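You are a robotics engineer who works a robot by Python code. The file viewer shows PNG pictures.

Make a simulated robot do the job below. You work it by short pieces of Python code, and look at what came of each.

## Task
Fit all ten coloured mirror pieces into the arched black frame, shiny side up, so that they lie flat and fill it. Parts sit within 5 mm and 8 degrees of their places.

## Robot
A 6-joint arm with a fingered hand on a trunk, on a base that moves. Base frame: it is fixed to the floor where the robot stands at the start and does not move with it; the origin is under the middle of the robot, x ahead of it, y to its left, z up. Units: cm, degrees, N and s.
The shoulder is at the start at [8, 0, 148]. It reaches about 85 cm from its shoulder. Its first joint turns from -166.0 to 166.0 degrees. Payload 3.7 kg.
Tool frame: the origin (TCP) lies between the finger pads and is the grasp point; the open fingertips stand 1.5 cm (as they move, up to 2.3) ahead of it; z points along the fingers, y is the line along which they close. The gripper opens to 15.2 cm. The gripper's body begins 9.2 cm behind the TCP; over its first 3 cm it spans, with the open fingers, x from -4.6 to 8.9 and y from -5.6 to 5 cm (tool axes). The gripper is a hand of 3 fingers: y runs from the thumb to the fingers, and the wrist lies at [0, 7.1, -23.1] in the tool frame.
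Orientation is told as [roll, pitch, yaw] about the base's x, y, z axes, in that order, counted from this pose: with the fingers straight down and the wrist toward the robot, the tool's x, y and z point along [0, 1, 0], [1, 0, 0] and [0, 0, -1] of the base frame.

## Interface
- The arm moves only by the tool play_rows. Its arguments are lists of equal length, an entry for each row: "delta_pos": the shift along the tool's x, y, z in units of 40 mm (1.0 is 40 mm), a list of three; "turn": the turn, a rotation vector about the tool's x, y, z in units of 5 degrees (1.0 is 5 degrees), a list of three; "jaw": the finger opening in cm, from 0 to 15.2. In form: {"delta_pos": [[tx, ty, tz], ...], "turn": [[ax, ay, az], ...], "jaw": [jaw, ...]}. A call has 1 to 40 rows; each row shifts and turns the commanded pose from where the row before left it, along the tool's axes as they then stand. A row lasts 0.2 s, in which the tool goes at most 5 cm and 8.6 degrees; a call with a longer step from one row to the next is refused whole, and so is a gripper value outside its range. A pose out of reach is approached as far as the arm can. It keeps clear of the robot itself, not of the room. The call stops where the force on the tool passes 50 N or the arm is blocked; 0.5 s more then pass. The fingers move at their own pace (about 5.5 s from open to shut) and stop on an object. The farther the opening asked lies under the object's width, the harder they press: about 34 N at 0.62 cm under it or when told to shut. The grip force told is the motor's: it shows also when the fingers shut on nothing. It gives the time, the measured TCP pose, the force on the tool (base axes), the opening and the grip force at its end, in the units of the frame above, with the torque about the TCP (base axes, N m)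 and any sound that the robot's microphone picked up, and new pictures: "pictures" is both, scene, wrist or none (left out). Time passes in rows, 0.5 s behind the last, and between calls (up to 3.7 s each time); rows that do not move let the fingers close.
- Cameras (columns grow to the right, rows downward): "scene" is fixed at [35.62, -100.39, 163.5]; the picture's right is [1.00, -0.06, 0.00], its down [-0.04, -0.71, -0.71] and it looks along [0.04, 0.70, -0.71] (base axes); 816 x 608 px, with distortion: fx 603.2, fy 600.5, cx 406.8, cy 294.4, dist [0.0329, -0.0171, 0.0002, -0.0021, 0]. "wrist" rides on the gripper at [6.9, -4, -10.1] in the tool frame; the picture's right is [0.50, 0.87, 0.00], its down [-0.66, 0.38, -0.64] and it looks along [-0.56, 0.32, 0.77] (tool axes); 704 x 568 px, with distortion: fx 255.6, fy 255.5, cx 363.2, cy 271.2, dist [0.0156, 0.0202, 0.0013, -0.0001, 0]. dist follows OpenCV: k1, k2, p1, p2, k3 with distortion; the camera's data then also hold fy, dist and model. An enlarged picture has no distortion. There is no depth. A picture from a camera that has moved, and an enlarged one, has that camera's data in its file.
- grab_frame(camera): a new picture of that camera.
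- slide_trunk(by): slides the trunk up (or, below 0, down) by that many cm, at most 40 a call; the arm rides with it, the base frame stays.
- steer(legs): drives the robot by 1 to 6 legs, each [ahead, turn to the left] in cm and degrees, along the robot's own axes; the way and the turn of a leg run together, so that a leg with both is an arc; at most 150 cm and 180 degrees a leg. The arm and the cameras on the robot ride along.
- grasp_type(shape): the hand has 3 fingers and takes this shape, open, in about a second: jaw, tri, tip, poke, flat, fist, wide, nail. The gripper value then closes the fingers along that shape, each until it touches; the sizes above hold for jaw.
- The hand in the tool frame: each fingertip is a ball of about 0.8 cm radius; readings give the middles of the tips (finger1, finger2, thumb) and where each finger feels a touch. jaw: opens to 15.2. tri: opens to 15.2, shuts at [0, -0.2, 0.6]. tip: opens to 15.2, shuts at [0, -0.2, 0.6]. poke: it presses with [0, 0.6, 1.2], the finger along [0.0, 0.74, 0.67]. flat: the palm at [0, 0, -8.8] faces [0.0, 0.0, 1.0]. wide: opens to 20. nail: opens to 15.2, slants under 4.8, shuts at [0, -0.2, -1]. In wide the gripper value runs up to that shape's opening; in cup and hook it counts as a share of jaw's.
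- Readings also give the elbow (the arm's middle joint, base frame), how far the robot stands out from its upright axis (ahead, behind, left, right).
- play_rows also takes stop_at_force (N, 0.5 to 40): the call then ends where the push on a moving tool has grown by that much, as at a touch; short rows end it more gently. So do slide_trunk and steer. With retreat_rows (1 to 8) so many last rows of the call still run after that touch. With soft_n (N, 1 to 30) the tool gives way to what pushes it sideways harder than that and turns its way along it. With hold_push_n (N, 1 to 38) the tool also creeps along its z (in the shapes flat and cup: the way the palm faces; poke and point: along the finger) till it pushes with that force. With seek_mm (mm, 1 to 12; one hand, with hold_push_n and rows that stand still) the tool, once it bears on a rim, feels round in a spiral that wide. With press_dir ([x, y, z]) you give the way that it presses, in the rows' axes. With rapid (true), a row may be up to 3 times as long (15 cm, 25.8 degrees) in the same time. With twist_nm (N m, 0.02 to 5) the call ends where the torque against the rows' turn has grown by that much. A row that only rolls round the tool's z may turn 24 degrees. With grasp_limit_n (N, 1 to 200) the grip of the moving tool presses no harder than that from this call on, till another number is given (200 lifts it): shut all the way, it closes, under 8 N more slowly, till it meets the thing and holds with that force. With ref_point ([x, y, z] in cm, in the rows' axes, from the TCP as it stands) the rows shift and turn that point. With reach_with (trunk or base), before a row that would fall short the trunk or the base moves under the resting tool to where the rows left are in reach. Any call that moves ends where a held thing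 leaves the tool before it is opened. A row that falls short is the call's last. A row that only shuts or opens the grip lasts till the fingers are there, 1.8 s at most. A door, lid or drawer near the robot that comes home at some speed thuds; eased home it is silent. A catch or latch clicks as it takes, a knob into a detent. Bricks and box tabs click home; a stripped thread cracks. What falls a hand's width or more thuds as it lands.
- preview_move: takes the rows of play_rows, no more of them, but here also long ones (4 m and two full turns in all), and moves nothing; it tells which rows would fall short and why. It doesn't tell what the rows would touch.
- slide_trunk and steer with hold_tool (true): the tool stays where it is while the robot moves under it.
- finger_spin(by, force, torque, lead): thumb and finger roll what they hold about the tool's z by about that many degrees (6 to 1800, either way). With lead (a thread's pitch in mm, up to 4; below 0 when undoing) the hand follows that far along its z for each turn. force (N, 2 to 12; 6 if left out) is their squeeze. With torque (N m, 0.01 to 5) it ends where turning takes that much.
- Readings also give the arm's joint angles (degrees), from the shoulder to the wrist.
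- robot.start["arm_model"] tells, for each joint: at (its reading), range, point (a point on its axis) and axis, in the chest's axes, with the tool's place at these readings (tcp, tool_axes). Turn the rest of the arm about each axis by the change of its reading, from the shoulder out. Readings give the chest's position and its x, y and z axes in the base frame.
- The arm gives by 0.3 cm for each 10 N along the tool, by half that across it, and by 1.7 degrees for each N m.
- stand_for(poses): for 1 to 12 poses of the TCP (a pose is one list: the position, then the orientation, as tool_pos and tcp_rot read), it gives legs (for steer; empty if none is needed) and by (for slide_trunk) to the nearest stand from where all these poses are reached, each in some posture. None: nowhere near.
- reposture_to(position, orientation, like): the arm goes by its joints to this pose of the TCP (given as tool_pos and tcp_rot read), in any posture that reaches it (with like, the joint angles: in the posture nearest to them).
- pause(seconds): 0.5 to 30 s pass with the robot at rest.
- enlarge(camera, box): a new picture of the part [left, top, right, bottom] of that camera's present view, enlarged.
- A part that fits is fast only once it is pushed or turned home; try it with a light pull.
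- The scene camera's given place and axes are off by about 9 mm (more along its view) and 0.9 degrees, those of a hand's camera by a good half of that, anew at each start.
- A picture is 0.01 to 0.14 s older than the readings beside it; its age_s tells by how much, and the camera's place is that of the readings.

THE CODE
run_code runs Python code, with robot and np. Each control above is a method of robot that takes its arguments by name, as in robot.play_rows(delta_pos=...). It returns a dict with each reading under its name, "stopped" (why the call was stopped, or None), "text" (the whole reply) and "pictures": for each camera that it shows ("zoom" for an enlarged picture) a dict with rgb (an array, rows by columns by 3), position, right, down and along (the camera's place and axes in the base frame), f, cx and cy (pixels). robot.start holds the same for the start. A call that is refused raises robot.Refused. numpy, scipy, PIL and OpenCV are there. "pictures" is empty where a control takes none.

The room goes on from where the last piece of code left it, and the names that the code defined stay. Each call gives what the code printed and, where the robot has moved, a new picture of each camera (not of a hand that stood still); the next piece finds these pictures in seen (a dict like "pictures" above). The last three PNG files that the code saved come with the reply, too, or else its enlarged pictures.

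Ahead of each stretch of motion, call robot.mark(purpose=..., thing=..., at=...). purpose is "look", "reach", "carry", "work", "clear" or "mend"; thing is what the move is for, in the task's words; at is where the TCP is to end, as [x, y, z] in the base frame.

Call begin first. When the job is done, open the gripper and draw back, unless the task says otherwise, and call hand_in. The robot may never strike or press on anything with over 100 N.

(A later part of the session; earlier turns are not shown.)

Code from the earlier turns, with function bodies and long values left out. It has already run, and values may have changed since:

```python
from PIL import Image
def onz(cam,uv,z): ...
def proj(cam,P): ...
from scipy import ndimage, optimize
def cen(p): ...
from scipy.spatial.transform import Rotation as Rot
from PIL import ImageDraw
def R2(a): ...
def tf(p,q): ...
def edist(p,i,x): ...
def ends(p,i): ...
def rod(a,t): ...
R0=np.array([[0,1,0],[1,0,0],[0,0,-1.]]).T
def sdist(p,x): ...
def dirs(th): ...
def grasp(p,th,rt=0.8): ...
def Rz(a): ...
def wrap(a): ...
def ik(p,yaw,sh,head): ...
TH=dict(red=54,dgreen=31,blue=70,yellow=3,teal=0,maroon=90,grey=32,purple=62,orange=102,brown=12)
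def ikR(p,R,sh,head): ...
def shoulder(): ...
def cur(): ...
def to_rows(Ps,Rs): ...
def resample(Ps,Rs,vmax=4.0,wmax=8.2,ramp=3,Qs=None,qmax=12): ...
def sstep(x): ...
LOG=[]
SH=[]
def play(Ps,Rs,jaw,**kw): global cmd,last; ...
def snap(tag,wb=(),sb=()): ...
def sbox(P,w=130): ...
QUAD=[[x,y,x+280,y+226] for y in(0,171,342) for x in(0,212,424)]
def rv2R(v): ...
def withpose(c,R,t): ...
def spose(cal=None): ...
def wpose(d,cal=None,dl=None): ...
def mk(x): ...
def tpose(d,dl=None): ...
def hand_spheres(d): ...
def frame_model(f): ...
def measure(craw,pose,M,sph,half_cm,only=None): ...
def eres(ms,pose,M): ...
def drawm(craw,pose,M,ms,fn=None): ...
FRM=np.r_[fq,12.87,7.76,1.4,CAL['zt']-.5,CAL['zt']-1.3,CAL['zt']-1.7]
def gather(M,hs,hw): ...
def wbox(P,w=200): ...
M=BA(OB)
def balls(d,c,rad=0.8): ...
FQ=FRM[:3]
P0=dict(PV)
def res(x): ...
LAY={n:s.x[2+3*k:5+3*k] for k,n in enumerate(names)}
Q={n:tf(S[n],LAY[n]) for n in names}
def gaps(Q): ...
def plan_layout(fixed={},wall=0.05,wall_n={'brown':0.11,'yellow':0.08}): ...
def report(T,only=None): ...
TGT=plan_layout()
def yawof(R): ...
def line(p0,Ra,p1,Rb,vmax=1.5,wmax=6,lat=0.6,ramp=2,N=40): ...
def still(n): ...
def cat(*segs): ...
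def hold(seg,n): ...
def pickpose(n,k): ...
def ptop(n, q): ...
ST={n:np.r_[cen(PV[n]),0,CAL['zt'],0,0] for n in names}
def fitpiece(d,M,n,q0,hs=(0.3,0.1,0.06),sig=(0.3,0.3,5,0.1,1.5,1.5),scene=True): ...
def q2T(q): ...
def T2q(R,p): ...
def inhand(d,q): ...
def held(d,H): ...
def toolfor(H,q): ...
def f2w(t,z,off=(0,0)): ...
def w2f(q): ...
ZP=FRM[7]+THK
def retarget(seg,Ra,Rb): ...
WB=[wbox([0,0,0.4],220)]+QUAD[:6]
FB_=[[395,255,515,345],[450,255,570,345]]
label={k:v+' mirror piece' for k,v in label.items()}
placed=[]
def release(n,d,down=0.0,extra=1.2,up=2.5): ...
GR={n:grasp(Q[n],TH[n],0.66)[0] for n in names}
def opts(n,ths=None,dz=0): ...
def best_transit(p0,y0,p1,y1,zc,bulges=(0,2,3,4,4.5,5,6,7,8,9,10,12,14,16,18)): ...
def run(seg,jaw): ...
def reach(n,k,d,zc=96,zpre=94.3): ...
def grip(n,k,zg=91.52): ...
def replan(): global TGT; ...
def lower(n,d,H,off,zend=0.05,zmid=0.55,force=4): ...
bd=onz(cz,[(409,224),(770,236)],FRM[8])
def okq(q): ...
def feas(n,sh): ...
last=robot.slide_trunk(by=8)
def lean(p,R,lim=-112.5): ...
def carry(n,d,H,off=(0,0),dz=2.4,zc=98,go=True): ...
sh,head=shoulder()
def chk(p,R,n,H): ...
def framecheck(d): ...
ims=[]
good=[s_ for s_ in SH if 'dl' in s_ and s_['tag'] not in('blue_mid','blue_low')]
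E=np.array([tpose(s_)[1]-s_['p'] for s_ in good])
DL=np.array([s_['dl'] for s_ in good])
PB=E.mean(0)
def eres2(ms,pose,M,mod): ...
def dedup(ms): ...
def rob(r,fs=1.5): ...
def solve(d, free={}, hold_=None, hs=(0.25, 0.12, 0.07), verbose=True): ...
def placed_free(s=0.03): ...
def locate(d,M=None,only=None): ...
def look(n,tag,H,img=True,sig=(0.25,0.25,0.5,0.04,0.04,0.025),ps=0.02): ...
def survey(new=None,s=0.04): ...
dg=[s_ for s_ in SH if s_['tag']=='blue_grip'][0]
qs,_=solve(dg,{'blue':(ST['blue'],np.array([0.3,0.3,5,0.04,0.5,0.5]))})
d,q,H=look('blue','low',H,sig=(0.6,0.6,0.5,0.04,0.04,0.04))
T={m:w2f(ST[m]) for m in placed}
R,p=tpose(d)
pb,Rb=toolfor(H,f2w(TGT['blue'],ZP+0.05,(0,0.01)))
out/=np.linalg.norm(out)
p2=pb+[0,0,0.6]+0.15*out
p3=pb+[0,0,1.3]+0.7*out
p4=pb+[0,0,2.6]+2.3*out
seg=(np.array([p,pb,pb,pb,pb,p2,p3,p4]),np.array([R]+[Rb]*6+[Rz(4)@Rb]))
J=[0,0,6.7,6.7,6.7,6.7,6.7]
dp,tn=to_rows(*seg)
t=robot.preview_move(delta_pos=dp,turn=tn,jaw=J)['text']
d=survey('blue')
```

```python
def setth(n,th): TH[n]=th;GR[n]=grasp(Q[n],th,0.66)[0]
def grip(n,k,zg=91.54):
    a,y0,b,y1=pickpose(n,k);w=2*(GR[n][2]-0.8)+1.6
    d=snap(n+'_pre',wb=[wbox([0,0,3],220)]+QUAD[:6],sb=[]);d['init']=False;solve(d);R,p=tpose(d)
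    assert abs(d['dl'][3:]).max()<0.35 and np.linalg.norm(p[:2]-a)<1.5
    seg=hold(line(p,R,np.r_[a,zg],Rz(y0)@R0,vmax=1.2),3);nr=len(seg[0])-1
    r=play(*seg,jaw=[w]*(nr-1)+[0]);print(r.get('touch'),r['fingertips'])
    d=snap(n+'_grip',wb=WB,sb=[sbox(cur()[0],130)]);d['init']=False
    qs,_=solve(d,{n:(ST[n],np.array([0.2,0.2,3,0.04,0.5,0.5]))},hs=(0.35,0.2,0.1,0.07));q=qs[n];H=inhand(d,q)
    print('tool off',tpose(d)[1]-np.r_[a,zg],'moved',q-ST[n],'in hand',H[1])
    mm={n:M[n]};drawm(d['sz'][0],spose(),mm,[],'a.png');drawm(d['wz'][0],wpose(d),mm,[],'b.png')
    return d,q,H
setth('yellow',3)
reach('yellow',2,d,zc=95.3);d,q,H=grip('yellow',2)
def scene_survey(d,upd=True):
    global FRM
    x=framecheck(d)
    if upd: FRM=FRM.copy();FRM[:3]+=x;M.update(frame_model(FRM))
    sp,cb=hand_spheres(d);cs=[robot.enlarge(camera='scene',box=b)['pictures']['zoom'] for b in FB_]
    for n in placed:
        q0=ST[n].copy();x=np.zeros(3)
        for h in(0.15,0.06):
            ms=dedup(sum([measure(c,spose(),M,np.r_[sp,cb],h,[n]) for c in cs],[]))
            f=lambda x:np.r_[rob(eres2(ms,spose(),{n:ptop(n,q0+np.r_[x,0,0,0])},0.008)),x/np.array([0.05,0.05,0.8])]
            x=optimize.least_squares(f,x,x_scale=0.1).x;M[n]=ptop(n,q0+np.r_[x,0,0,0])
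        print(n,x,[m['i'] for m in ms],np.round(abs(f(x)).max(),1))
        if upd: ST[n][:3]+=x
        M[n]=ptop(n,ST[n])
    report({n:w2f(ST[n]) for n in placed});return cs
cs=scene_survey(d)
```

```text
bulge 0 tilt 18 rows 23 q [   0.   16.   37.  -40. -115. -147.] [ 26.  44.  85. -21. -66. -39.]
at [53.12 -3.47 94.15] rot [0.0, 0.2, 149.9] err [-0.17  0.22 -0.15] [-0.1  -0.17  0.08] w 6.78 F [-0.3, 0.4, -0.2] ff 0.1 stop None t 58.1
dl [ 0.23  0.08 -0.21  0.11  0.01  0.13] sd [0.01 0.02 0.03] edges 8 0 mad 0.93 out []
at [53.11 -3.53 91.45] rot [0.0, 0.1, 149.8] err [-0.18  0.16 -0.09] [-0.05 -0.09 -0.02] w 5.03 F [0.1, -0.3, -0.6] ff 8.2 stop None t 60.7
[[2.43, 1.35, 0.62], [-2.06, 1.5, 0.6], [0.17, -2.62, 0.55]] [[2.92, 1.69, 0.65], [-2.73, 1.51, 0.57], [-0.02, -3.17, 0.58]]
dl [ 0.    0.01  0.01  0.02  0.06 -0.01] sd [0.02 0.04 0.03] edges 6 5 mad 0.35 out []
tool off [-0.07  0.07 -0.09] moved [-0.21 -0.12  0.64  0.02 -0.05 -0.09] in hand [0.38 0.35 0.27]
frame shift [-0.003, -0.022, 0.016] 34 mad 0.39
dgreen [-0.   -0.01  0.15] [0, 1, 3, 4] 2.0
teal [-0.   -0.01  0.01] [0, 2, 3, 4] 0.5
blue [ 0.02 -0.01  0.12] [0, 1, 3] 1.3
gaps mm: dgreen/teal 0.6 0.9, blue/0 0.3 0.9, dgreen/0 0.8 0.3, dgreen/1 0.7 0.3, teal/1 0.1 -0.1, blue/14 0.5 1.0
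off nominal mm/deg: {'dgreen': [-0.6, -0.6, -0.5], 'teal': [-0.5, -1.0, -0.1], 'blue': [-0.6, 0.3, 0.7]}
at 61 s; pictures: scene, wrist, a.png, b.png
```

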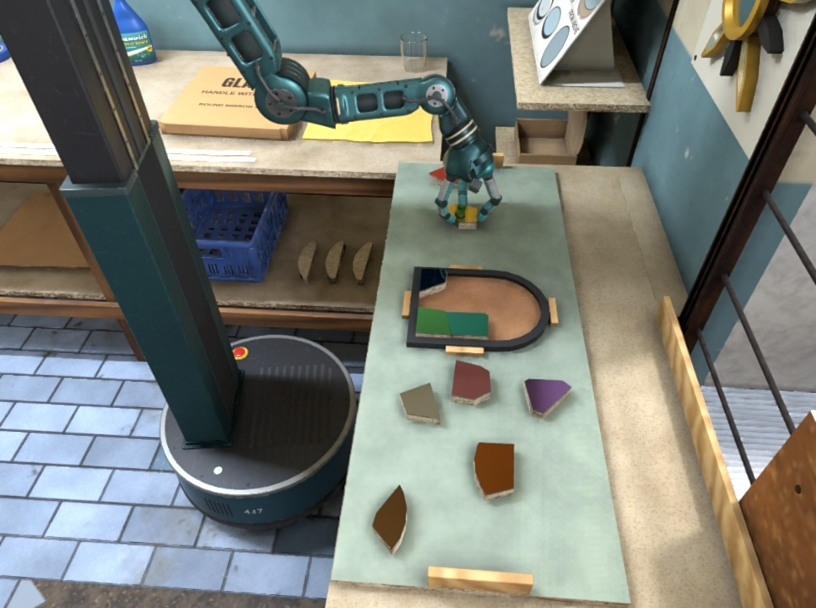

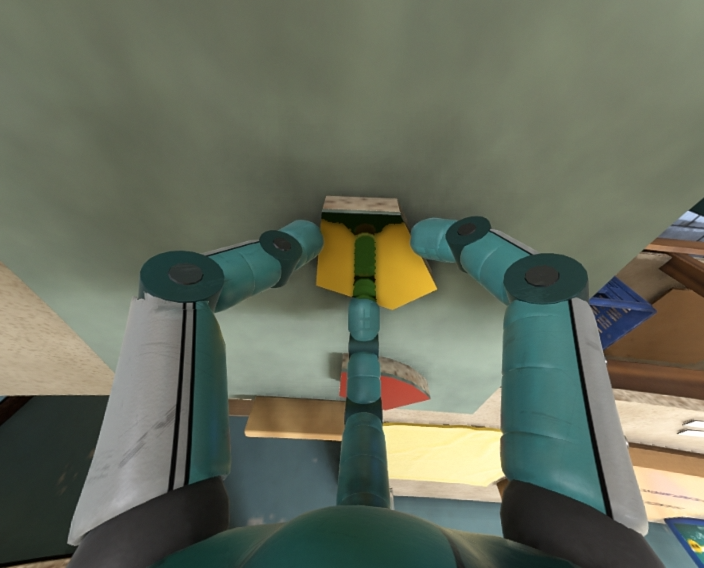

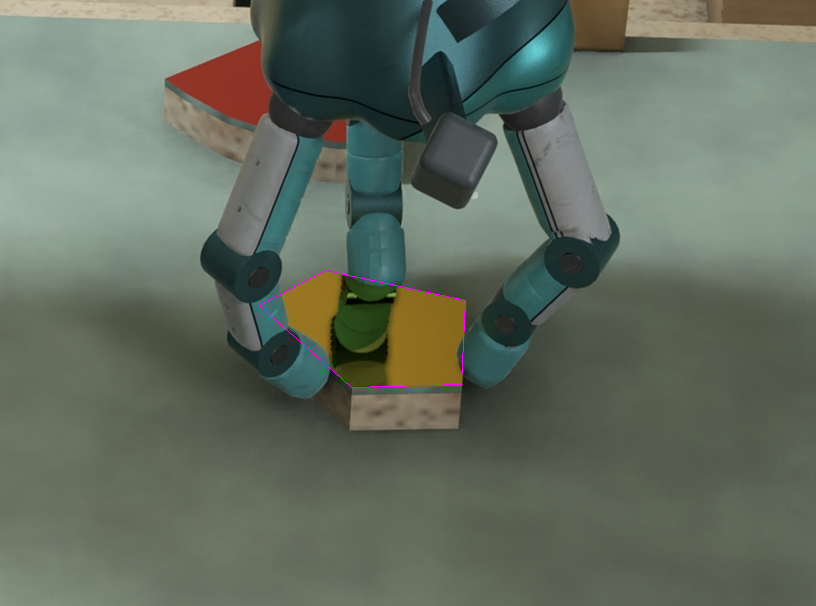

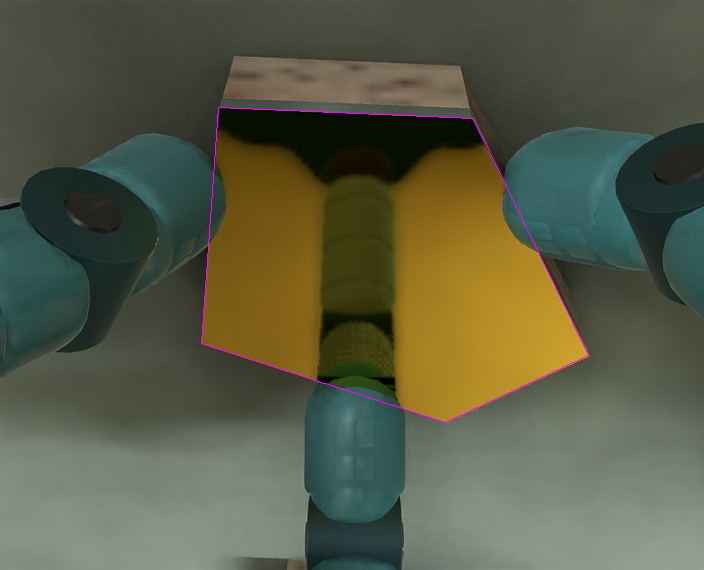

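```python
WN={'brown':0.11,'yellow':0.10,'red':0.08,'maroon':0.08}
def replan():
    global TGT
    fx={}
    for n in placed: t=w2f(ST[n]);t[2]=LAY[n][2]+wrap(t[2]-LAY[n][2]);fx[n]=t
    TGT=plan_layout(fx,wall_n=WN)
replan();report(TGT,'yellow')
carry('yellow',d,H,(0.25,0.05),dz=2.3,zc=96);d,q,H=look('yellow','hover',H)
assert abs(q[4:]).max()<1.2
d,q,H=lower('yellow',d,H,(0.22,0.045),zend=1.03,zmid=1.4,force=3)
```

```text
gaps mm: maroon/yellow 0.9 0.9, blue/yellow 1.5 0.8, yellow/dgreen 1.4 0.7, yellow/grey 1.1 0.8, yellow/0 1.0 1.0
off nominal mm/deg: {'yellow': [-0.2, -0.2, 0.0]}
bulge 0 tilt 0 rows 15 q [   0.   16.   57.  -40.  -96. -146.] [ 28.  33.  88. -21. -60. -84.]
lowest corner [89.5 90.7 93.  93.9 94.  94.  94.  94.  94.  94.  94.  94.  93.9 93.6 93.1 92.3]
at [ 45.34 -28.26  94.35] rot [0.2, 0.4, 54.4] err [-0.2  -0.04  0.11] [-0.11  0.4  -0.09] w 4.98 F [1.1, 0.7, -1.2] ff 7.8 stop None t 64.2
[[2.48, 1.43, 0.58], [-2.13, 1.46, 0.56], [0.22, -2.57, 0.6]] [[2.92, 1.69, 0.65], [-2.73, 1.51, 0.57], [-0.02, -3.17, 0.58]] [28.3, 32.2, 0.0, 57.6, -40.2, -94.8, -84.4] [-0.06, -0.06, 147.77]
dl [-0.   -0.02  0.22 -0.    0.03 -0.  ] sd [0.01 0.01 0.01] edges 43 12 mad 0.27 out []
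 slip [ 0.16  0.06 -0.09  0.    0.    0.01] [0, 1, 2, 3] [1, 2, 3, 4]
tool [ 45.51 -28.35  94.37] piece-target [ 0.24 -0.08  0.18] above seat 2.42 tilt [-0.26  0.46]
at [ 45.22 -28.13  92.91] rot [0.0, -0.3, 54.4] err [-0.06  0.11 -0.07] [ 0.25 -0.02  0.  ] w 4.98 F [0.1, -0.8, -0.4] ff 8.1 stop None t 65.7
[[2.52, 1.42, 0.59], [-2.04, 1.52, 0.61], [0.25, -2.62, 0.63]] [[2.92, 1.69, 0.65], [-2.73, 1.51, 0.57], [-0.02, -3.17, 0.58]] [0.03, 0.0, -0.01]
dl [ 0.08 -0.    0.03  0.1  -0.03  0.01] sd [0.01 0.01 0.01] edges 46 12 mad 0.27 out []
 slip [ 0.04  0.16 -0.06 -0.01 -0.01  0.01] [0, 1, 2, 3] [1, 2, 3, 4]
tool [ 45.32 -28.23  93.  ] piece-target [0.04 0.   0.03] above seat 1.04 tilt [0.33 0.1 ]
gaps mm: blue/yellow 1.7 0.9, yellow/dgreen 1.6 0.8, yellow/0 1.4 1.4
off nominal mm/deg: {'yellow': [0.2, -0.1, 0.1]}
at 66 s; pictures: scene, wrist, a.png, b.png
```

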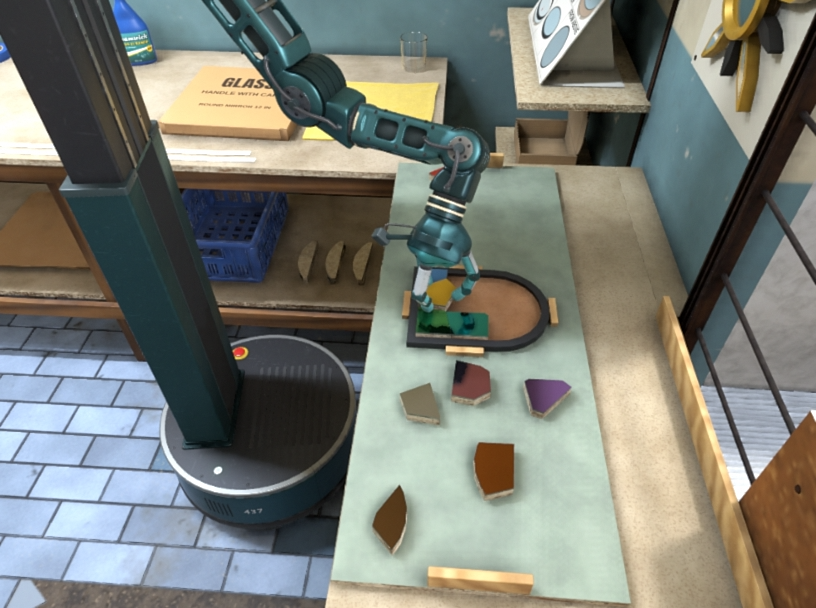

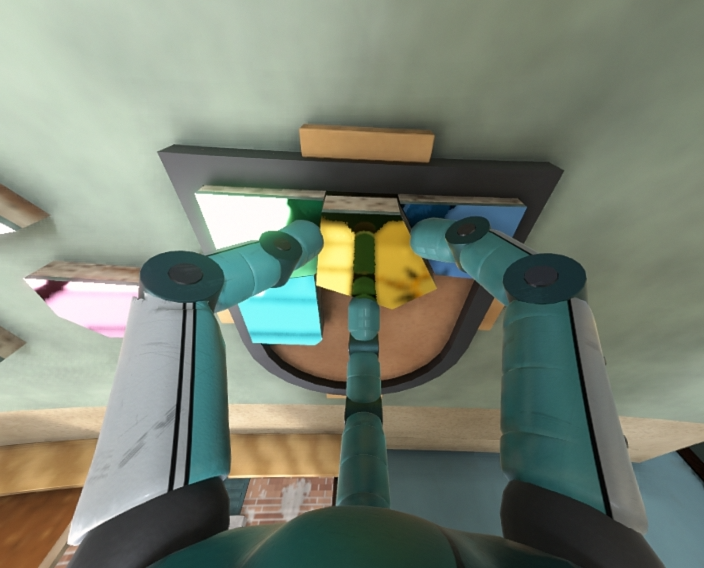

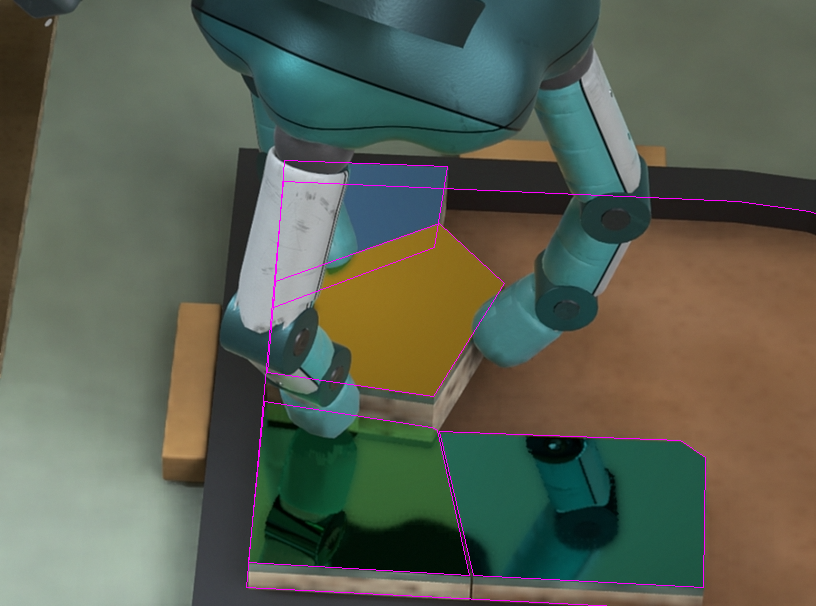

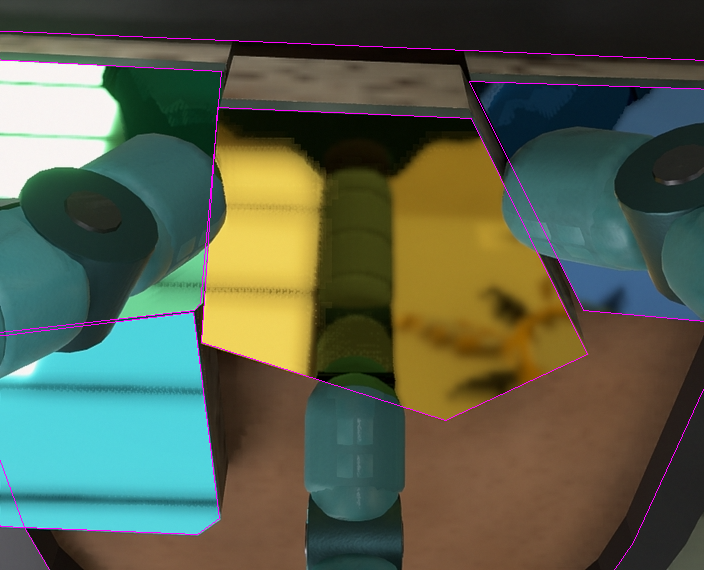

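```python
r=release('yellow',d,extra=0.9,up=1.8);print(r['text'][:0],[k for k in r if k not in LOG[0]])
ST['yellow']=q;placed.append('yellow');d=survey('yellow')
```

```text
at [ 45.1  -28.18  94.89] rot [0.0, -0.2, 54.4] err [-0.22  0.05  0.09] [-0.1   0.09  0.04] w 5.96 F [0.0, -0.3, -0.6] ff 0.1 stop None t 67.6
 []
dl [ 0.09  0.01 -0.01 -0.04  0.07 -0.09] sd [0.01 0.01 0.01] edges 45 14 mad 0.26 out []
yellow height off 0.00 tilt [ 0.18 -0.04] sd [0.01 0.01 0.15 0.01 0.18 0.23]
gaps mm: blue/yellow 1.6 0.9, yellow/dgreen 3.0 2.2, dgreen/teal 0.7 0.9, blue/0 0.2 1.0, yellow/0 2.8 2.9, dgreen/0 0.8 0.4, dgreen/1 0.5 0.1, teal/1 0.2 -0.0, blue/14 0.3 1.0
off nominal mm/deg: {'dgreen': [-0.5, -0.8, -0.5], 'teal': [-0.5, -1.0, -0.1], 'blue': [-0.6, 0.4, 0.8], 'yellow': [1.6, 0.9, 0.3]}
at 68 s; pictures: scene, wrist, a.png, b.png
```

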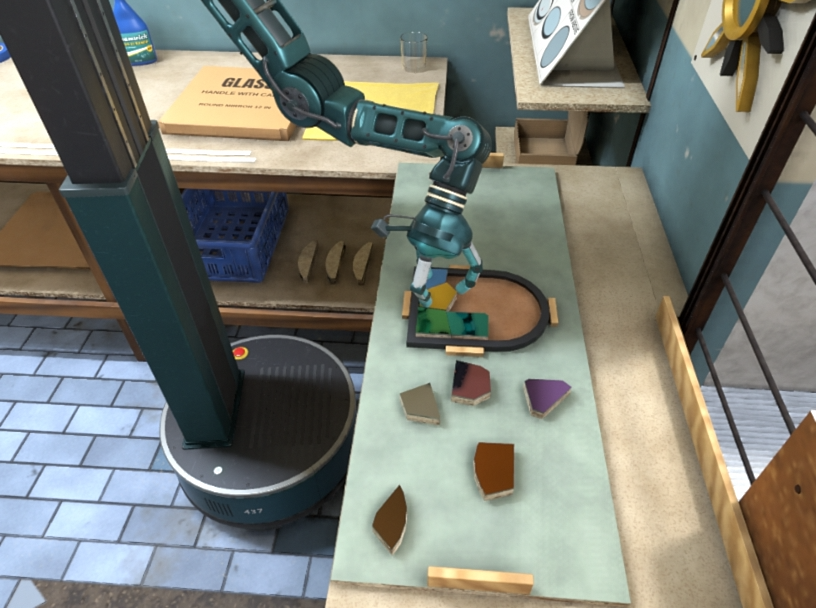

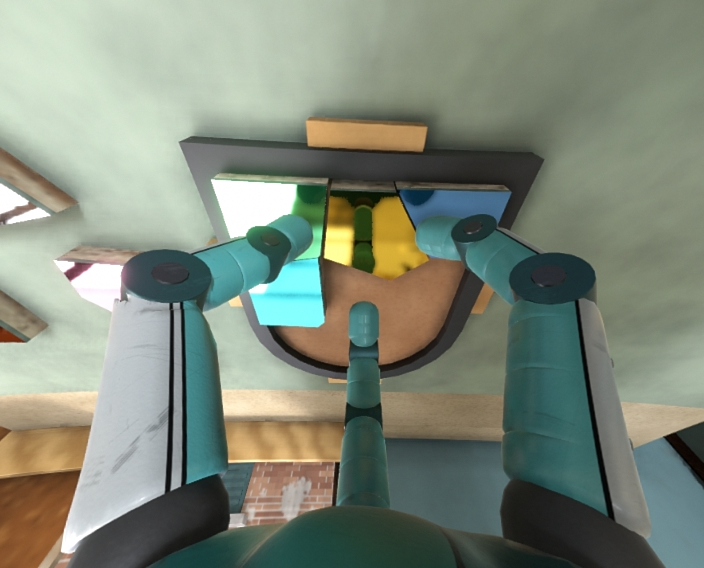

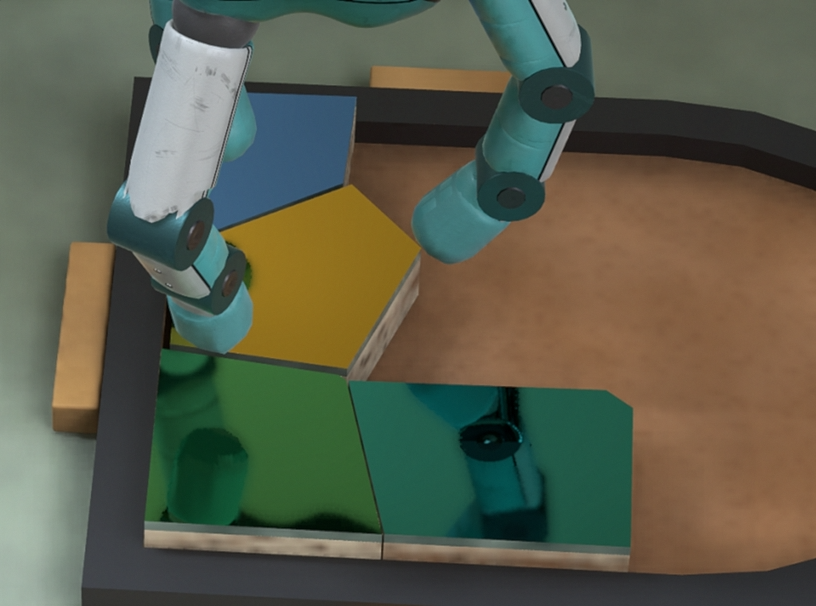

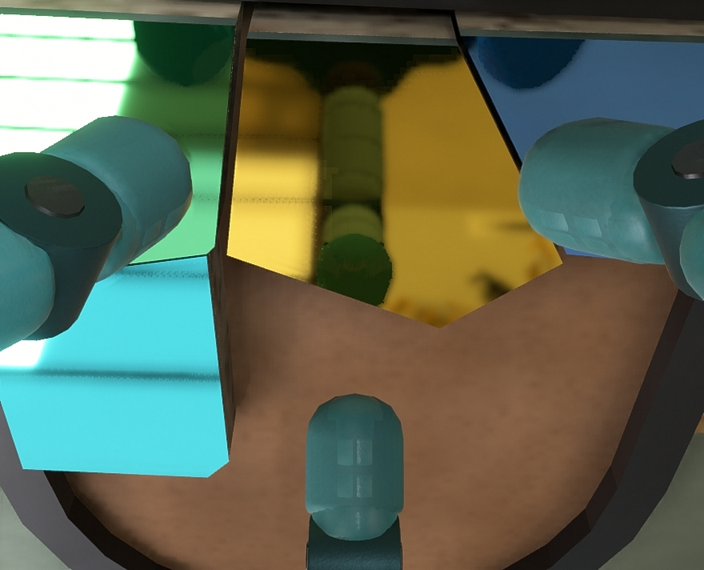

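```python
def nudge_plan(n,d,i,s,shift,fi,tilt=12,gap=0.35,dyaw=0,rt=0.70,depth=0.15):
    R,p=tpose(d);tips=np.array(last['fingertips']);P=ptop(n,ST[n])[:,:2];A,B=ends(P,i);t=(B-A)/np.linalg.norm(B-A);nn=np.array([t[1],-t[0]])
    sw=R2(FRM[2])@np.array(shift);u=sw/np.linalg.norm(sw);c=A+t*s+nn*rt
    Rl=Rz(yawof(R)+dyaw)@R0;e=Rl@np.r_[tips[fi,:2],0];e/=np.linalg.norm(e);Rn=rod(np.cross([0,0,1],e),np.radians(tilt))@Rl
    at=lambda xy,z:np.r_[xy,z]-Rn@tips[fi]
    pa=at(c-u*gap,ZP-depth);pb=at(c+sw,ZP-depth);pc=at(c-u*0.25,ZP+0.15);pd=at(c-u*0.3,ZP+1.6)
    s1=line(p,R,pa,Rn,vmax=1.0,wmax=5,lat=0.65,ramp=2);s2=line(pa,Rn,pb,Rn,vmax=0.15,lat=0,ramp=1)
    sh,head=shoulder()
    for p_,R_ in zip(*cat(s1,s2)):
        T=tips@R_.T+p_;print(T[:,2]-ZP,np.round([min(sdist(M[m][:,:2],x[:2])[0] for m in placed) for x in T],2),ikR(p_,R_,sh,head))
    return s1,s2,(np.array([pb,pc,pd]),np.array([Rn]*3))
s1,s2,s3=nudge_plan('yellow',d,3,0.45,(-0.26,-0.13),1)
```

```text
[2.47 2.4  2.35] [-0.66  1.16 -1.05] [ 28.63  31.7    0.    59.91 -39.55 -95.75 -85.55]
[2.25 2.04 2.14] [-0.95  1.04 -0.7 ] [ 27.9   32.94   0.    56.84 -40.13 -95.93 -84.74]
[2.09 1.51 2.01] [-1.43  0.74  0.08] [ 26.17  36.36   0.    49.13 -41.39 -96.53 -82.9 ]
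[1.95 1.01 1.89] [-1.49  0.66 -0.79] [ 24.52  40.91   0.    38.69 -42.29 -96.06 -80.04]
[1.51 0.31 1.47] [-1.55  1.04 -1.4 ] [ 23.39  47.58   0.    22.66 -42.55 -92.   -74.5 ]
[ 1.05 -0.15  1.01] [-1.55  1.04 -1.4 ] None
[ 1.05 -0.15  1.01] [-1.43  0.92 -1.29] [ 23.49  49.79   0.    16.61 -42.56 -89.11 -71.98]
[ 1.05 -0.15  1.01] [-1.32  0.79 -1.17] [ 23.59  48.18   0.    20.2  -42.59 -90.51 -73.38]
[ 1.05 -0.15  1.01] [-1.2   0.67 -1.06] [ 23.68  47.16   0.    22.45 -42.64 -91.35 -74.28]
[ 1.05 -0.15  1.01] [-1.09  0.54 -0.94] [ 23.78  46.34   0.    24.23 -42.69 -91.99 -75.  ]
[ 1.05 -0.15  1.01] [-0.97  0.42 -0.83] [ 23.88  45.62   0.    25.75 -42.75 -92.53 -75.61]
at 68 s; pictures: none, as the robot has not moved
```

```python
s1,s2,s3=nudge_plan('yellow',d,3,0.45,(-0.27,-0.135),1,dyaw=25)
sh,head=shoulder();assert min(ikR(p_,R_,sh,head)[3] for p_,R_ in zip(*cat(s1,s2)))>32
robot.mark(purpose='work',thing=label['yellow'],at=np.round(s2[0][-1],1).tolist())
w=last['gripper_width']
r=play(*cat(s1,s2),jaw=w,stop_at_force=2.5);print(r.get('touch'))
ST['yellow']=f2w(TGT['yellow'],ZP);d=survey('yellow')
```

```text
[2.47 2.4  2.35] [-0.66  1.16 -1.05] [ 28.63  31.7    0.    59.91 -39.55 -95.75 -85.55]
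[2.29 2.15 2.2 ] [-0.72  1.1  -1.  ] [ 28.19  31.95   0.    58.84 -40.19 -94.76 -86.64]
[2.16 1.85 2.11] [-0.82  0.98 -0.86] [ 27.26  32.41   0.    57.25 -41.52 -93.1  -89.25]
[2.07 1.59 2.06] [-0.91  0.84 -0.71] [ 26.33  32.81   0.    55.81 -42.81 -91.47 -91.87]
[2.01 1.35 2.01] [-0.95  0.69 -0.54] [ 25.41  33.16   0.    54.44 -44.05 -89.83 -94.48]
[1.94 1.09 1.94] [-0.87  0.68 -0.36] [ 24.49  33.46   0.    53.12 -45.25 -88.15 -97.05]
[1.86 0.82 1.85] [-0.8   0.87 -0.15] [ 23.57  33.72   0.    51.8  -46.4  -86.42 -99.56]
[1.49 0.29 1.45] [-0.76  1.04  0.02] [  22.87   34.09    0.     49.74  -47.33  -84.46 -100.86]
[ 1.05 -0.15  1.01] [-0.76  1.04  0.02] [ 22.87  34.41   0.    48.15 -47.42 -83.6  -99.92]
[ 1.05 -0.15  1.01] [-0.64  0.91 -0.05] [  22.97   34.13    0.     48.66  -47.41  -83.68 -100.17]
[ 1.05 -0.15  1.01] [-0.53  0.79 -0.12] [  23.07   33.86    0.     49.17  -47.4   -83.77 -100.41]
[ 1.05 -0.15  1.01] [-0.41  0.66 -0.2 ] [  23.18   33.59    0.     49.67  -47.38  -83.84 -100.65]
[ 1.05 -0.15  1.01] [-0.29  0.53 -0.27] [  23.28   33.33    0.     50.16  -47.37  -83.92 -100.89]
[ 1.05 -0.15  1.01] [-0.17  0.41 -0.35] [  23.39   33.07    0.     50.64  -47.36  -83.99 -101.13]
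at [ 45.46 -27.02  92.89] rot [10.6, 6.1, 79.9] err [-0.08  0.27 -0.02] [ 0.04  0.24 -0.06] w 6.0 F [0.8, -0.1, -0.1] ff 0.1 stop None t 70.5
[None, [-2.7, 1.4, 0.88], None]
dl [ 0.06 -0.01 -0.06  0.08  0.06  0.01] sd [0.01 0.01 0.01] edges 20 15 mad 0.47 out [('w', 'Fi', 0), ('s', 'dgreen', 3), ('s', 'blue', 1)]
yellow height off -0.00 tilt [0.22 0.13] sd [0.01 0.01 0.17 0.02 0.23 0.3 ]
gaps mm: blue/yellow 1.2 0.4, yellow/dgreen 1.5 0.7, dgreen/teal 0.8 0.9, blue/0 -0.1 1.0, yellow/0 0.0 0.2, dgreen/0 0.7 0.4, dgreen/1 0.4 0.1, teal/1 0.2 -0.1, blue/14 0.2 1.1
off nominal mm/deg: {'dgreen': [-0.6, -0.8, -0.4], 'teal': [-0.4, -1.0, -0.2], 'blue': [-0.8, 0.4, 1.1], 'yellow': [-1.1, -0.3, 0.4]}
at 70 s; pictures: scene, wrist, a.png, b.png
```

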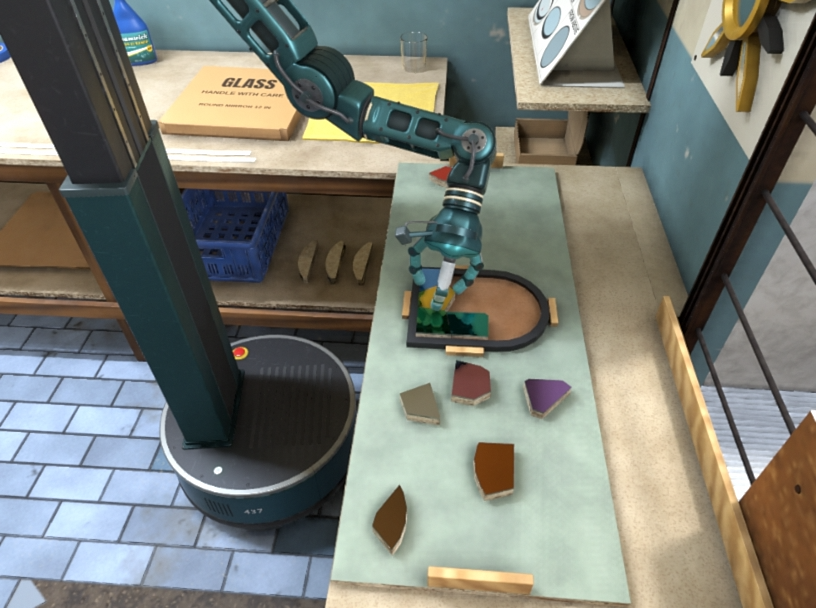

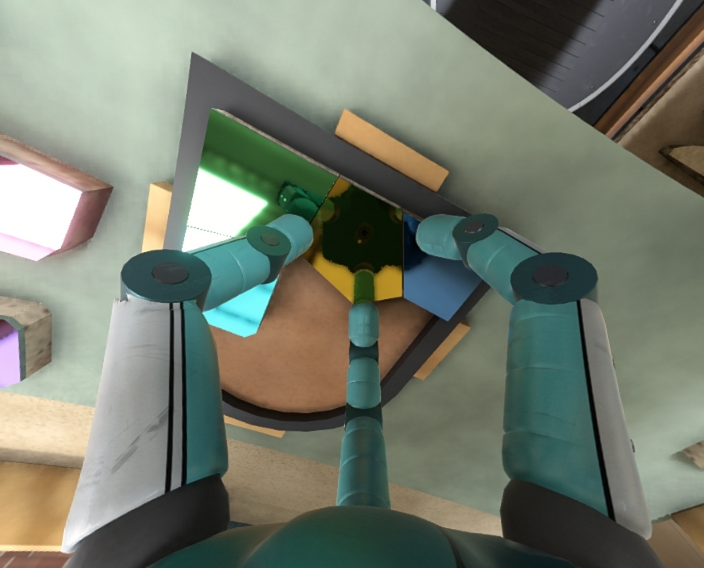

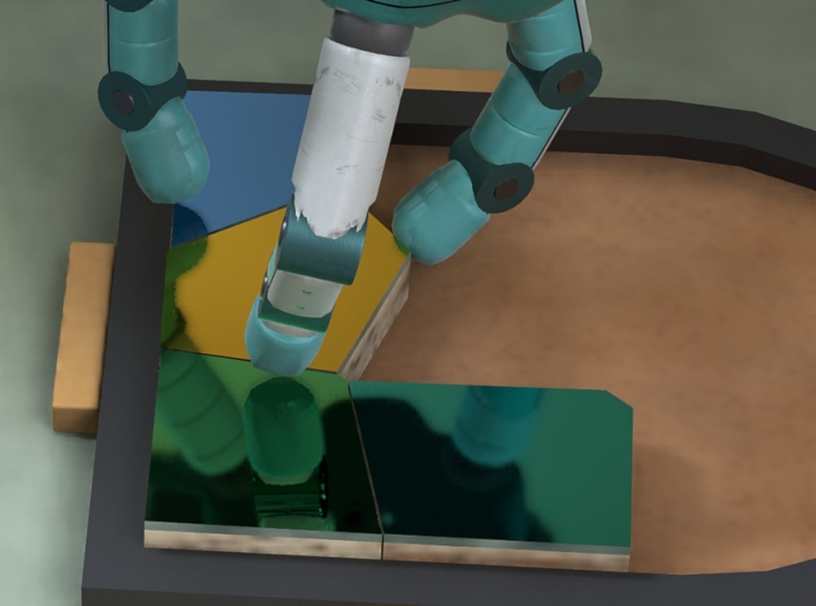

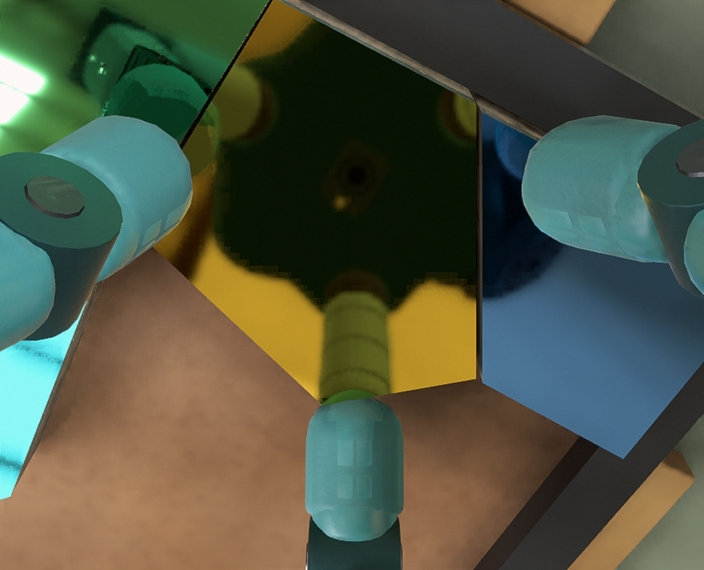

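```python
OPT=dict(red=([82,86],2),orange=([96,100,104,108],0),brown=([10,14,18],0),maroon=([84,88,92,96],2),purple=([54,60,66,72],0),grey=([24,28,32,36],2))
G2={(n,th):grasp(Q[n],th,0.66)[0] for n in OPT for th in OPT[n][0]}
def mg(q): return -50 if q is None else min((q[3]-27)/2,q[5]+115,170-abs(q[6]))
def marg(n,sh):
    o=[];turn=wrap(LAY[n][2]+FQ[2]);k=OPT[n][1]
    for th in OPT[n][0]:
        x=G2[n,th];tgt=tf(x[:2],FQ);src=cen(P0[n])+R2(-LAY[n][2])@(x[:2]-LAY[n][:2]);y1=th+FQ[2]+120*k+180;y0=y1-turn
        ma=99 if n=='red' else min(mg(ik(np.r_[src,z],y0,sh,0)) for z in(91.6,94));mb=min(mg(ik(np.r_[tgt,z],y1,sh,0)) for z in(92.2,94.3))
        o.append((round(float(min(ma,mb)),1),th,round(float(ma)),round(float(mb))))
    return max(o)
out=[]
for sx in np.arange(4,14.1,1):
  for sy in np.arange(-36,-15,1.5):
    if (27.17+0.138*(sy+75)+0.8-sx)<22.5: continue
    ms={sz:{n:marg(n,np.array([sx,sy,sz])) for n in OPT} for sz in (147.9,146,144,142,140,138,136)}
    one=max((min(v[0] for v in m.values()),sz) for sz,m in ms.items())
    out.append((one,min(max(ms[sz][n][0] for sz in ms) for n in OPT),float(sx),float(sy),ms[one[1]]))
out.sort(key=lambda o:-o[0][0])
for o in out[:14]: print(o)
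print()
out.sort(key=lambda o:-o[1])
for o in out[:6]: print(o)
print(onz(withpose(SH[0]['scene'],*spose()),[(334,579),(400,162),(366,375)],FRM[8]),onz(withpose(SH[0]['scene'],*spose()),[(326,607)],88.2))
cw=withpose(SH[0]['wrist'],*wpose(SH[0]));im=Image.fromarray(cw['rgb']).resize((1408,1136));dr=ImageDraw.Draw(im)
for z in(0,20,40,60,88):
    yy=np.linspace(-78,5,40);dr.line([tuple(v) for v in (proj(cw,np.c_[27.9+0.138*(yy+75),yy,yy*0+z])*2).tolist()],fill=(255,0,255))
im.crop((600,0,1408,800)).save('a.png')
```

```text
((4.7, 144), 6.6, 12.0, -27.0, {'red': (30.6, 82, 99, 31), 'orange': (6.0, 108, 6, 8), 'brown': (7.6, 18, 24, 8), 'maroon': (19.0, 84, 19, 27), 'purple': (20.7, 60, 21, 26), 'grey': (4.7, 36, 25, 5)})
((4.2, 144), 7.1, 11.0, -28.5, {'red': (29.5, 82, 99, 30), 'orange': (5.8, 108, 6, 10), 'brown': (5.6, 18, 26, 6), 'maroon': (20.5, 84, 21, 27), 'purple': (19.9, 60, 20, 28), 'grey': (4.2, 36, 27, 4)})
((4.0, 146), 5.0, 11.0, -30.0, {'red': (28.2, 86, 99, 28), 'orange': (4.0, 108, 4, 13), 'brown': (4.2, 18, 26, 4), 'maroon': (24.3, 84, 24, 29), 'purple': (19.0, 66, 19, 26), 'grey': (6.1, 36, 31, 6)})
((3.6, 144), 5.2, 10.0, -30.0, {'red': (28.8, 86, 99, 29), 'orange': (5.3, 108, 5, 13), 'brown': (3.6, 18, 27, 4), 'maroon': (22.1, 84, 22, 27), 'purple': (19.7, 66, 20, 27), 'grey': (3.9, 36, 28, 4)})
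((3.6, 142), 4.0, 11.0, -25.5, {'red': (27.5, 82, 99, 27), 'orange': (3.6, 108, 4, 5), 'brown': (8.8, 18, 23, 9), 'maroon': (16.5, 84, 17, 25), 'purple': (20.3, 60, 20, 23), 'grey': (3.7, 36, 22, 4)})
((3.3, 142), 5.4, 10.0, -27.0, {'red': (29.7, 82, 99, 30), 'orange': (3.5, 108, 3, 8), 'brown': (6.9, 18, 25, 7), 'maroon': (18.0, 84, 18, 25), 'purple': (19.5, 60, 20, 25), 'grey': (3.3, 36, 23, 3)})
((3.1, 142), 3.1, 12.0, -24.0, {'red': (25.2, 82, 99, 25), 'orange': (3.1, 108, 4, 3), 'brown': (10.8, 18, 22, 11), 'maroon': (15.1, 84, 15, 26), 'purple': (20.2, 54, 20, 24), 'grey': (4.4, 36, 21, 4)})
((3.0, 142), 6.9, 9.0, -28.5, {'red': (28.6, 82, 99, 29), 'orange': (3.0, 108, 3, 10), 'brown': (5.1, 18, 25, 5), 'maroon': (19.5, 84, 19, 25), 'purple': (18.6, 60, 19, 27), 'grey': (3.0, 36, 25, 3)})
((3.0, 142), 4.9, 12.0, -25.5, {'red': (27.0, 82, 99, 27), 'orange': (4.9, 104, 5, 6), 'brown': (8.8, 18, 24, 9), 'maroon': (15.4, 84, 15, 25), 'purple': (21.2, 54, 21, 25), 'grey': (3.0, 36, 21, 3)})
((2.5, 142), 6.2, 11.0, -27.0, {'red': (29.2, 82, 99, 29), 'orange': (6.2, 108, 7, 6), 'brown': (6.8, 18, 24, 7), 'maroon': (16.9, 84, 17, 24), 'purple': (21.2, 60, 21, 24), 'grey': (2.5, 36, 22, 2)})
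((2.2, 142), 5.6, 8.0, -30.0, {'red': (27.9, 86, 99, 28), 'orange': (2.2, 108, 2, 11), 'brown': (3.2, 18, 26, 3), 'maroon': (21.0, 84, 21, 25), 'purple': (18.4, 66, 18, 26), 'grey': (2.9, 36, 26, 3)})
((2.2, 146), 2.8, 10.0, -31.5, {'red': (26.8, 86, 99, 27), 'orange': (3.3, 108, 3, 10), 'brown': (2.2, 18, 27, 2), 'maroon': (26.0, 84, 26, 29), 'purple': (18.0, 66, 18, 25), 'grey': (6.0, 36, 33, 6)})
((2.1, 142), 6.7, 10.0, -28.5, {'red': (30.0, 82, 99, 30), 'orange': (6.7, 108, 7, 9), 'brown': (4.9, 18, 24, 5), 'maroon': (18.4, 84, 18, 24), 'purple': (20.4, 60, 20, 26), 'grey': (2.1, 36, 24, 2)})
((2.0, 146), 2.6, 11.0, -31.5, {'red': (28.1, 86, 99, 28), 'orange': (6.8, 108, 7, 13), 'brown': (2.0, 18, 27, 2), 'maroon': (25.0, 84, 25, 28), 'purple': (19.8, 66, 20, 27), 'grey': (5.0, 36, 32, 5)})

((4.2, 144), 7.1, 11.0, -28.5, {'red': (29.5, 82, 99, 30), 'orange': (5.8, 108, 6, 10), 'brown': (5.6, 18, 26, 6), 'maroon': (20.5, 84, 21, 27), 'purple': (19.9, 60, 20, 28), 'grey': (4.2, 36, 27, 4)})
((3.0, 142), 6.9, 9.0, -28.5, {'red': (28.6, 82, 99, 29), 'orange': (3.0, 108, 3, 10), 'brown': (5.1, 18, 25, 5), 'maroon': (19.5, 84, 19, 25), 'purple': (18.6, 60, 19, 27), 'grey': (3.0, 36, 25, 3)})
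((2.1, 142), 6.7, 10.0, -28.5, {'red': (30.0, 82, 99, 30), 'orange': (6.7, 108, 7, 9), 'brown': (4.9, 18, 24, 5), 'maroon': (18.4, 84, 18, 24), 'purple': (20.4, 60, 20, 26), 'grey': (2.1, 36, 24, 2)})
((4.7, 144), 6.6, 12.0, -27.0, {'red': (30.6, 82, 99, 31), 'orange': (6.0, 108, 6, 8), 'brown': (7.6, 18, 24, 8), 'maroon': (19.0, 84, 19, 27), 'purple': (20.7, 60, 21, 26), 'grey': (4.7, 36, 25, 5)})
((2.5, 142), 6.2, 11.0, -27.0, {'red': (29.2, 82, 99, 29), 'orange': (6.2, 108, 7, 6), 'brown': (6.8, 18, 24, 7), 'maroon': (16.9, 84, 17, 24), 'purple': (21.2, 60, 21, 24), 'grey': (2.5, 36, 22, 2)})
((2.2, 142), 5.6, 8.0, -30.0, {'red': (27.9, 86, 99, 28), 'orange': (2.2, 108, 2, 11), 'brown': (3.2, 18, 26, 3), 'maroon': (21.0, 84, 21, 25), 'purple': (18.4, 66, 18, 26), 'grey': (2.9, 36, 26, 3)})
[[ 28.68 -72.22  89.47]
 [ 41.35  18.63  89.47]
 [ 32.82 -41.97  89.47]] [[ 27.71 -74.83  88.2 ]]
at 70 s; pictures: a.png
```

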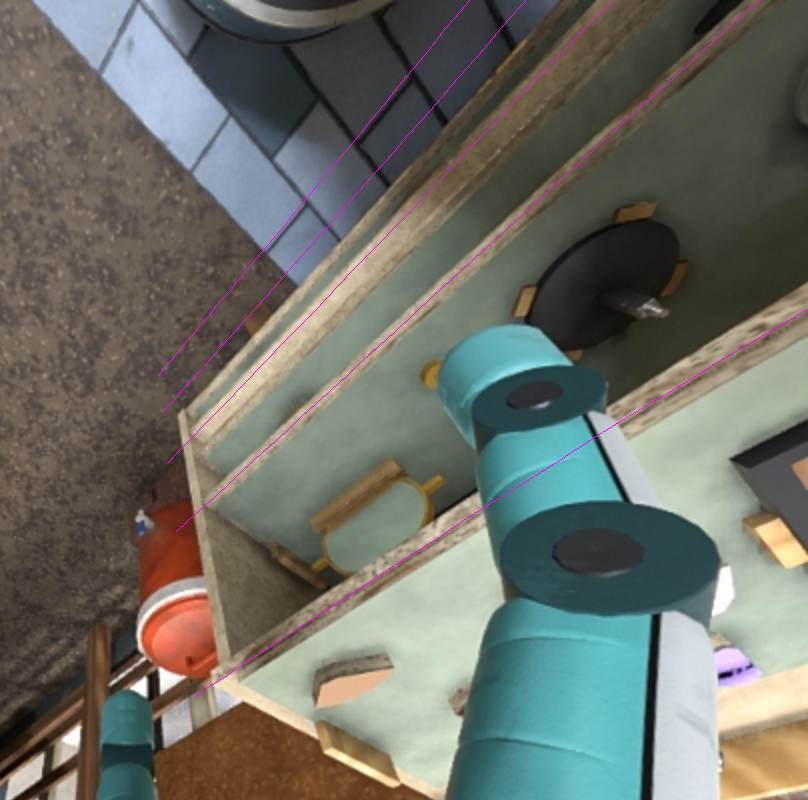

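```python
print('shelf foot',[onz(cw,[(391,206),(560,23)],z)[:,:2].round(1).tolist() for z in(0,10,20)])
setth('red',83);a,y0,b,y1=pickpose('red',2)
cl=edist(bd[:,:2],0,a+7.2*dirs(y0+180));print(a,y0,'joint backs to board line',cl);assert cl.min()>1.2
R,p=tpose(d)
back=(s3[0]-s3[0][0]+p,np.array([R]*3));p1=back[0][-1]
robot.mark(purpose='reach',thing=label['red'],at=np.round(np.r_[a,91.6],1).tolist())
tr=best_transit(p1,yawof(R),np.r_[a,94.3],y0,96)
def retarget(seg,Ra,Rb):
    Ps,Rs=seg;ea=Rot.from_matrix(Ra@Rs[0].T).as_rotvec();eb=Rot.from_matrix(Rb@Rs[-1].T).as_rotvec();s=np.linspace(0,1,len(Ps))
    seg=Ps,np.array([Rot.from_rotvec(ea*(1-sstep(t*1.6))+eb*t).as_matrix()@R_ for t,R_ in zip(s,Rs)])
    if np.linalg.norm(to_rows(*seg)[1],axis=1).max()*5>8.5: seg=resample(*seg)
    return seg
seg=cat(back,retarget(tr,R,Rz(y0)@R0));print(seg[0])
run(seg,2*(GR['red'][2]-0.8)+1.6)
d,q,H=grip('red',2,zg=91.62)
cs=scene_survey(d)
```

```text
shelf foot [[[37.6, -83.0], [49.3, -3.5]], [[34.2, -79.5], [44.9, -6.7]], [[30.9, -75.9], [40.6, -9.8]]]
[51.17 10.5 ] 86.3829234711227 joint backs to board line [12.74  1.5   2.44]
bulge 0 tilt 0 rows 12 q [ -22.   20.   59.  -41. -109. -107.] [ 27.  32.  82. -37. -84. -70.]
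[[ 45.58 -27.18  92.91]
 [ 46.11 -27.01  93.21]
 [ 46.15 -26.99  94.66]
 [ 46.29 -26.02  95.38]
 [ 46.62 -23.5   95.81]
 [ 47.14 -19.66  96.  ]
 [ 47.65 -15.83  96.  ]
 [ 48.16 -11.99  96.  ]
 [ 48.68  -8.15  96.  ]
 [ 49.19  -4.31  96.  ]
 [ 49.7   -0.47  96.  ]
 [ 50.22   3.37  95.99]
 [ 50.73   7.19  95.74]
 [ 51.06   9.68  95.15]
 [ 51.17  10.5   94.3 ]]
at [50.98 10.72 94.2 ] rot [-0.4, 0.2, 86.4] err [-0.19  0.22 -0.1 ] [-0.22 -0.39  0.02] w 7.32 F [-0.7, 0.6, 0.4] ff 0.1 stop None t 73.6
dl [-0.04 -0.01  0.    0.15 -0.13 -0.07] sd [0.01 0.01 0.02] edges 7 0 mad 0.43 out []
at [51.05 10.48 91.55] rot [0.3, 0.0, 86.5] err [-0.12 -0.02 -0.07] [0.02 0.3  0.12] w 5.61 F [0.4, 0.8, -0.1] ff 7.9 stop None t 76.0
[[2.87, 1.28, 0.66], [-2.82, 1.35, 0.5], [-0.19, -2.92, 0.68]] [[3.09, 1.83, 0.63], [-3.1, 1.82, 0.63], [0.01, -3.61, 0.57]]
dl [-0.02 -0.01  0.01  0.11 -0.1  -0.  ] sd [0.02 0.04 0.03] edges 6 6 mad 0.27 out []
tool off [ 0.06 -0.05 -0.06] moved [-0.09 -0.06  0.37 -0.02  0.58 -0.36] in hand [-0.46 -0.45  0.41]
frame shift [0.001, 0.0, 0.008] 34 mad 0.38
dgreen [ 0.   -0.   -0.04] [0, 1, 3, 4] 2.6
teal [-0.   -0.    0.02] [0, 2, 3, 4] 0.5
blue [-0.    0.   -0.38] [0, 1, 3] 2.5
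yellow [-0.01 -0.   -0.05] [0, 1, 2, 3, 4] 1.2
gaps mm: blue/yellow 1.2 0.7, yellow/dgreen 1.5 0.7, dgreen/teal 0.7 0.9, blue/0 -0.0 0.7, yellow/0 -0.0 0.1, dgreen/0 0.7 0.4, dgreen/1 0.4 0.1, teal/1 0.1 -0.1, blue/14 0.3 0.9
off nominal mm/deg: {'dgreen': [-0.6, -0.8, -0.4], 'teal': [-0.5, -1.0, -0.2], 'blue': [-0.8, 0.4, 0.7], 'yellow': [-1.2, -0.3, 0.3]}
at 76 s; pictures: scene, wrist, a.png, b.png
```

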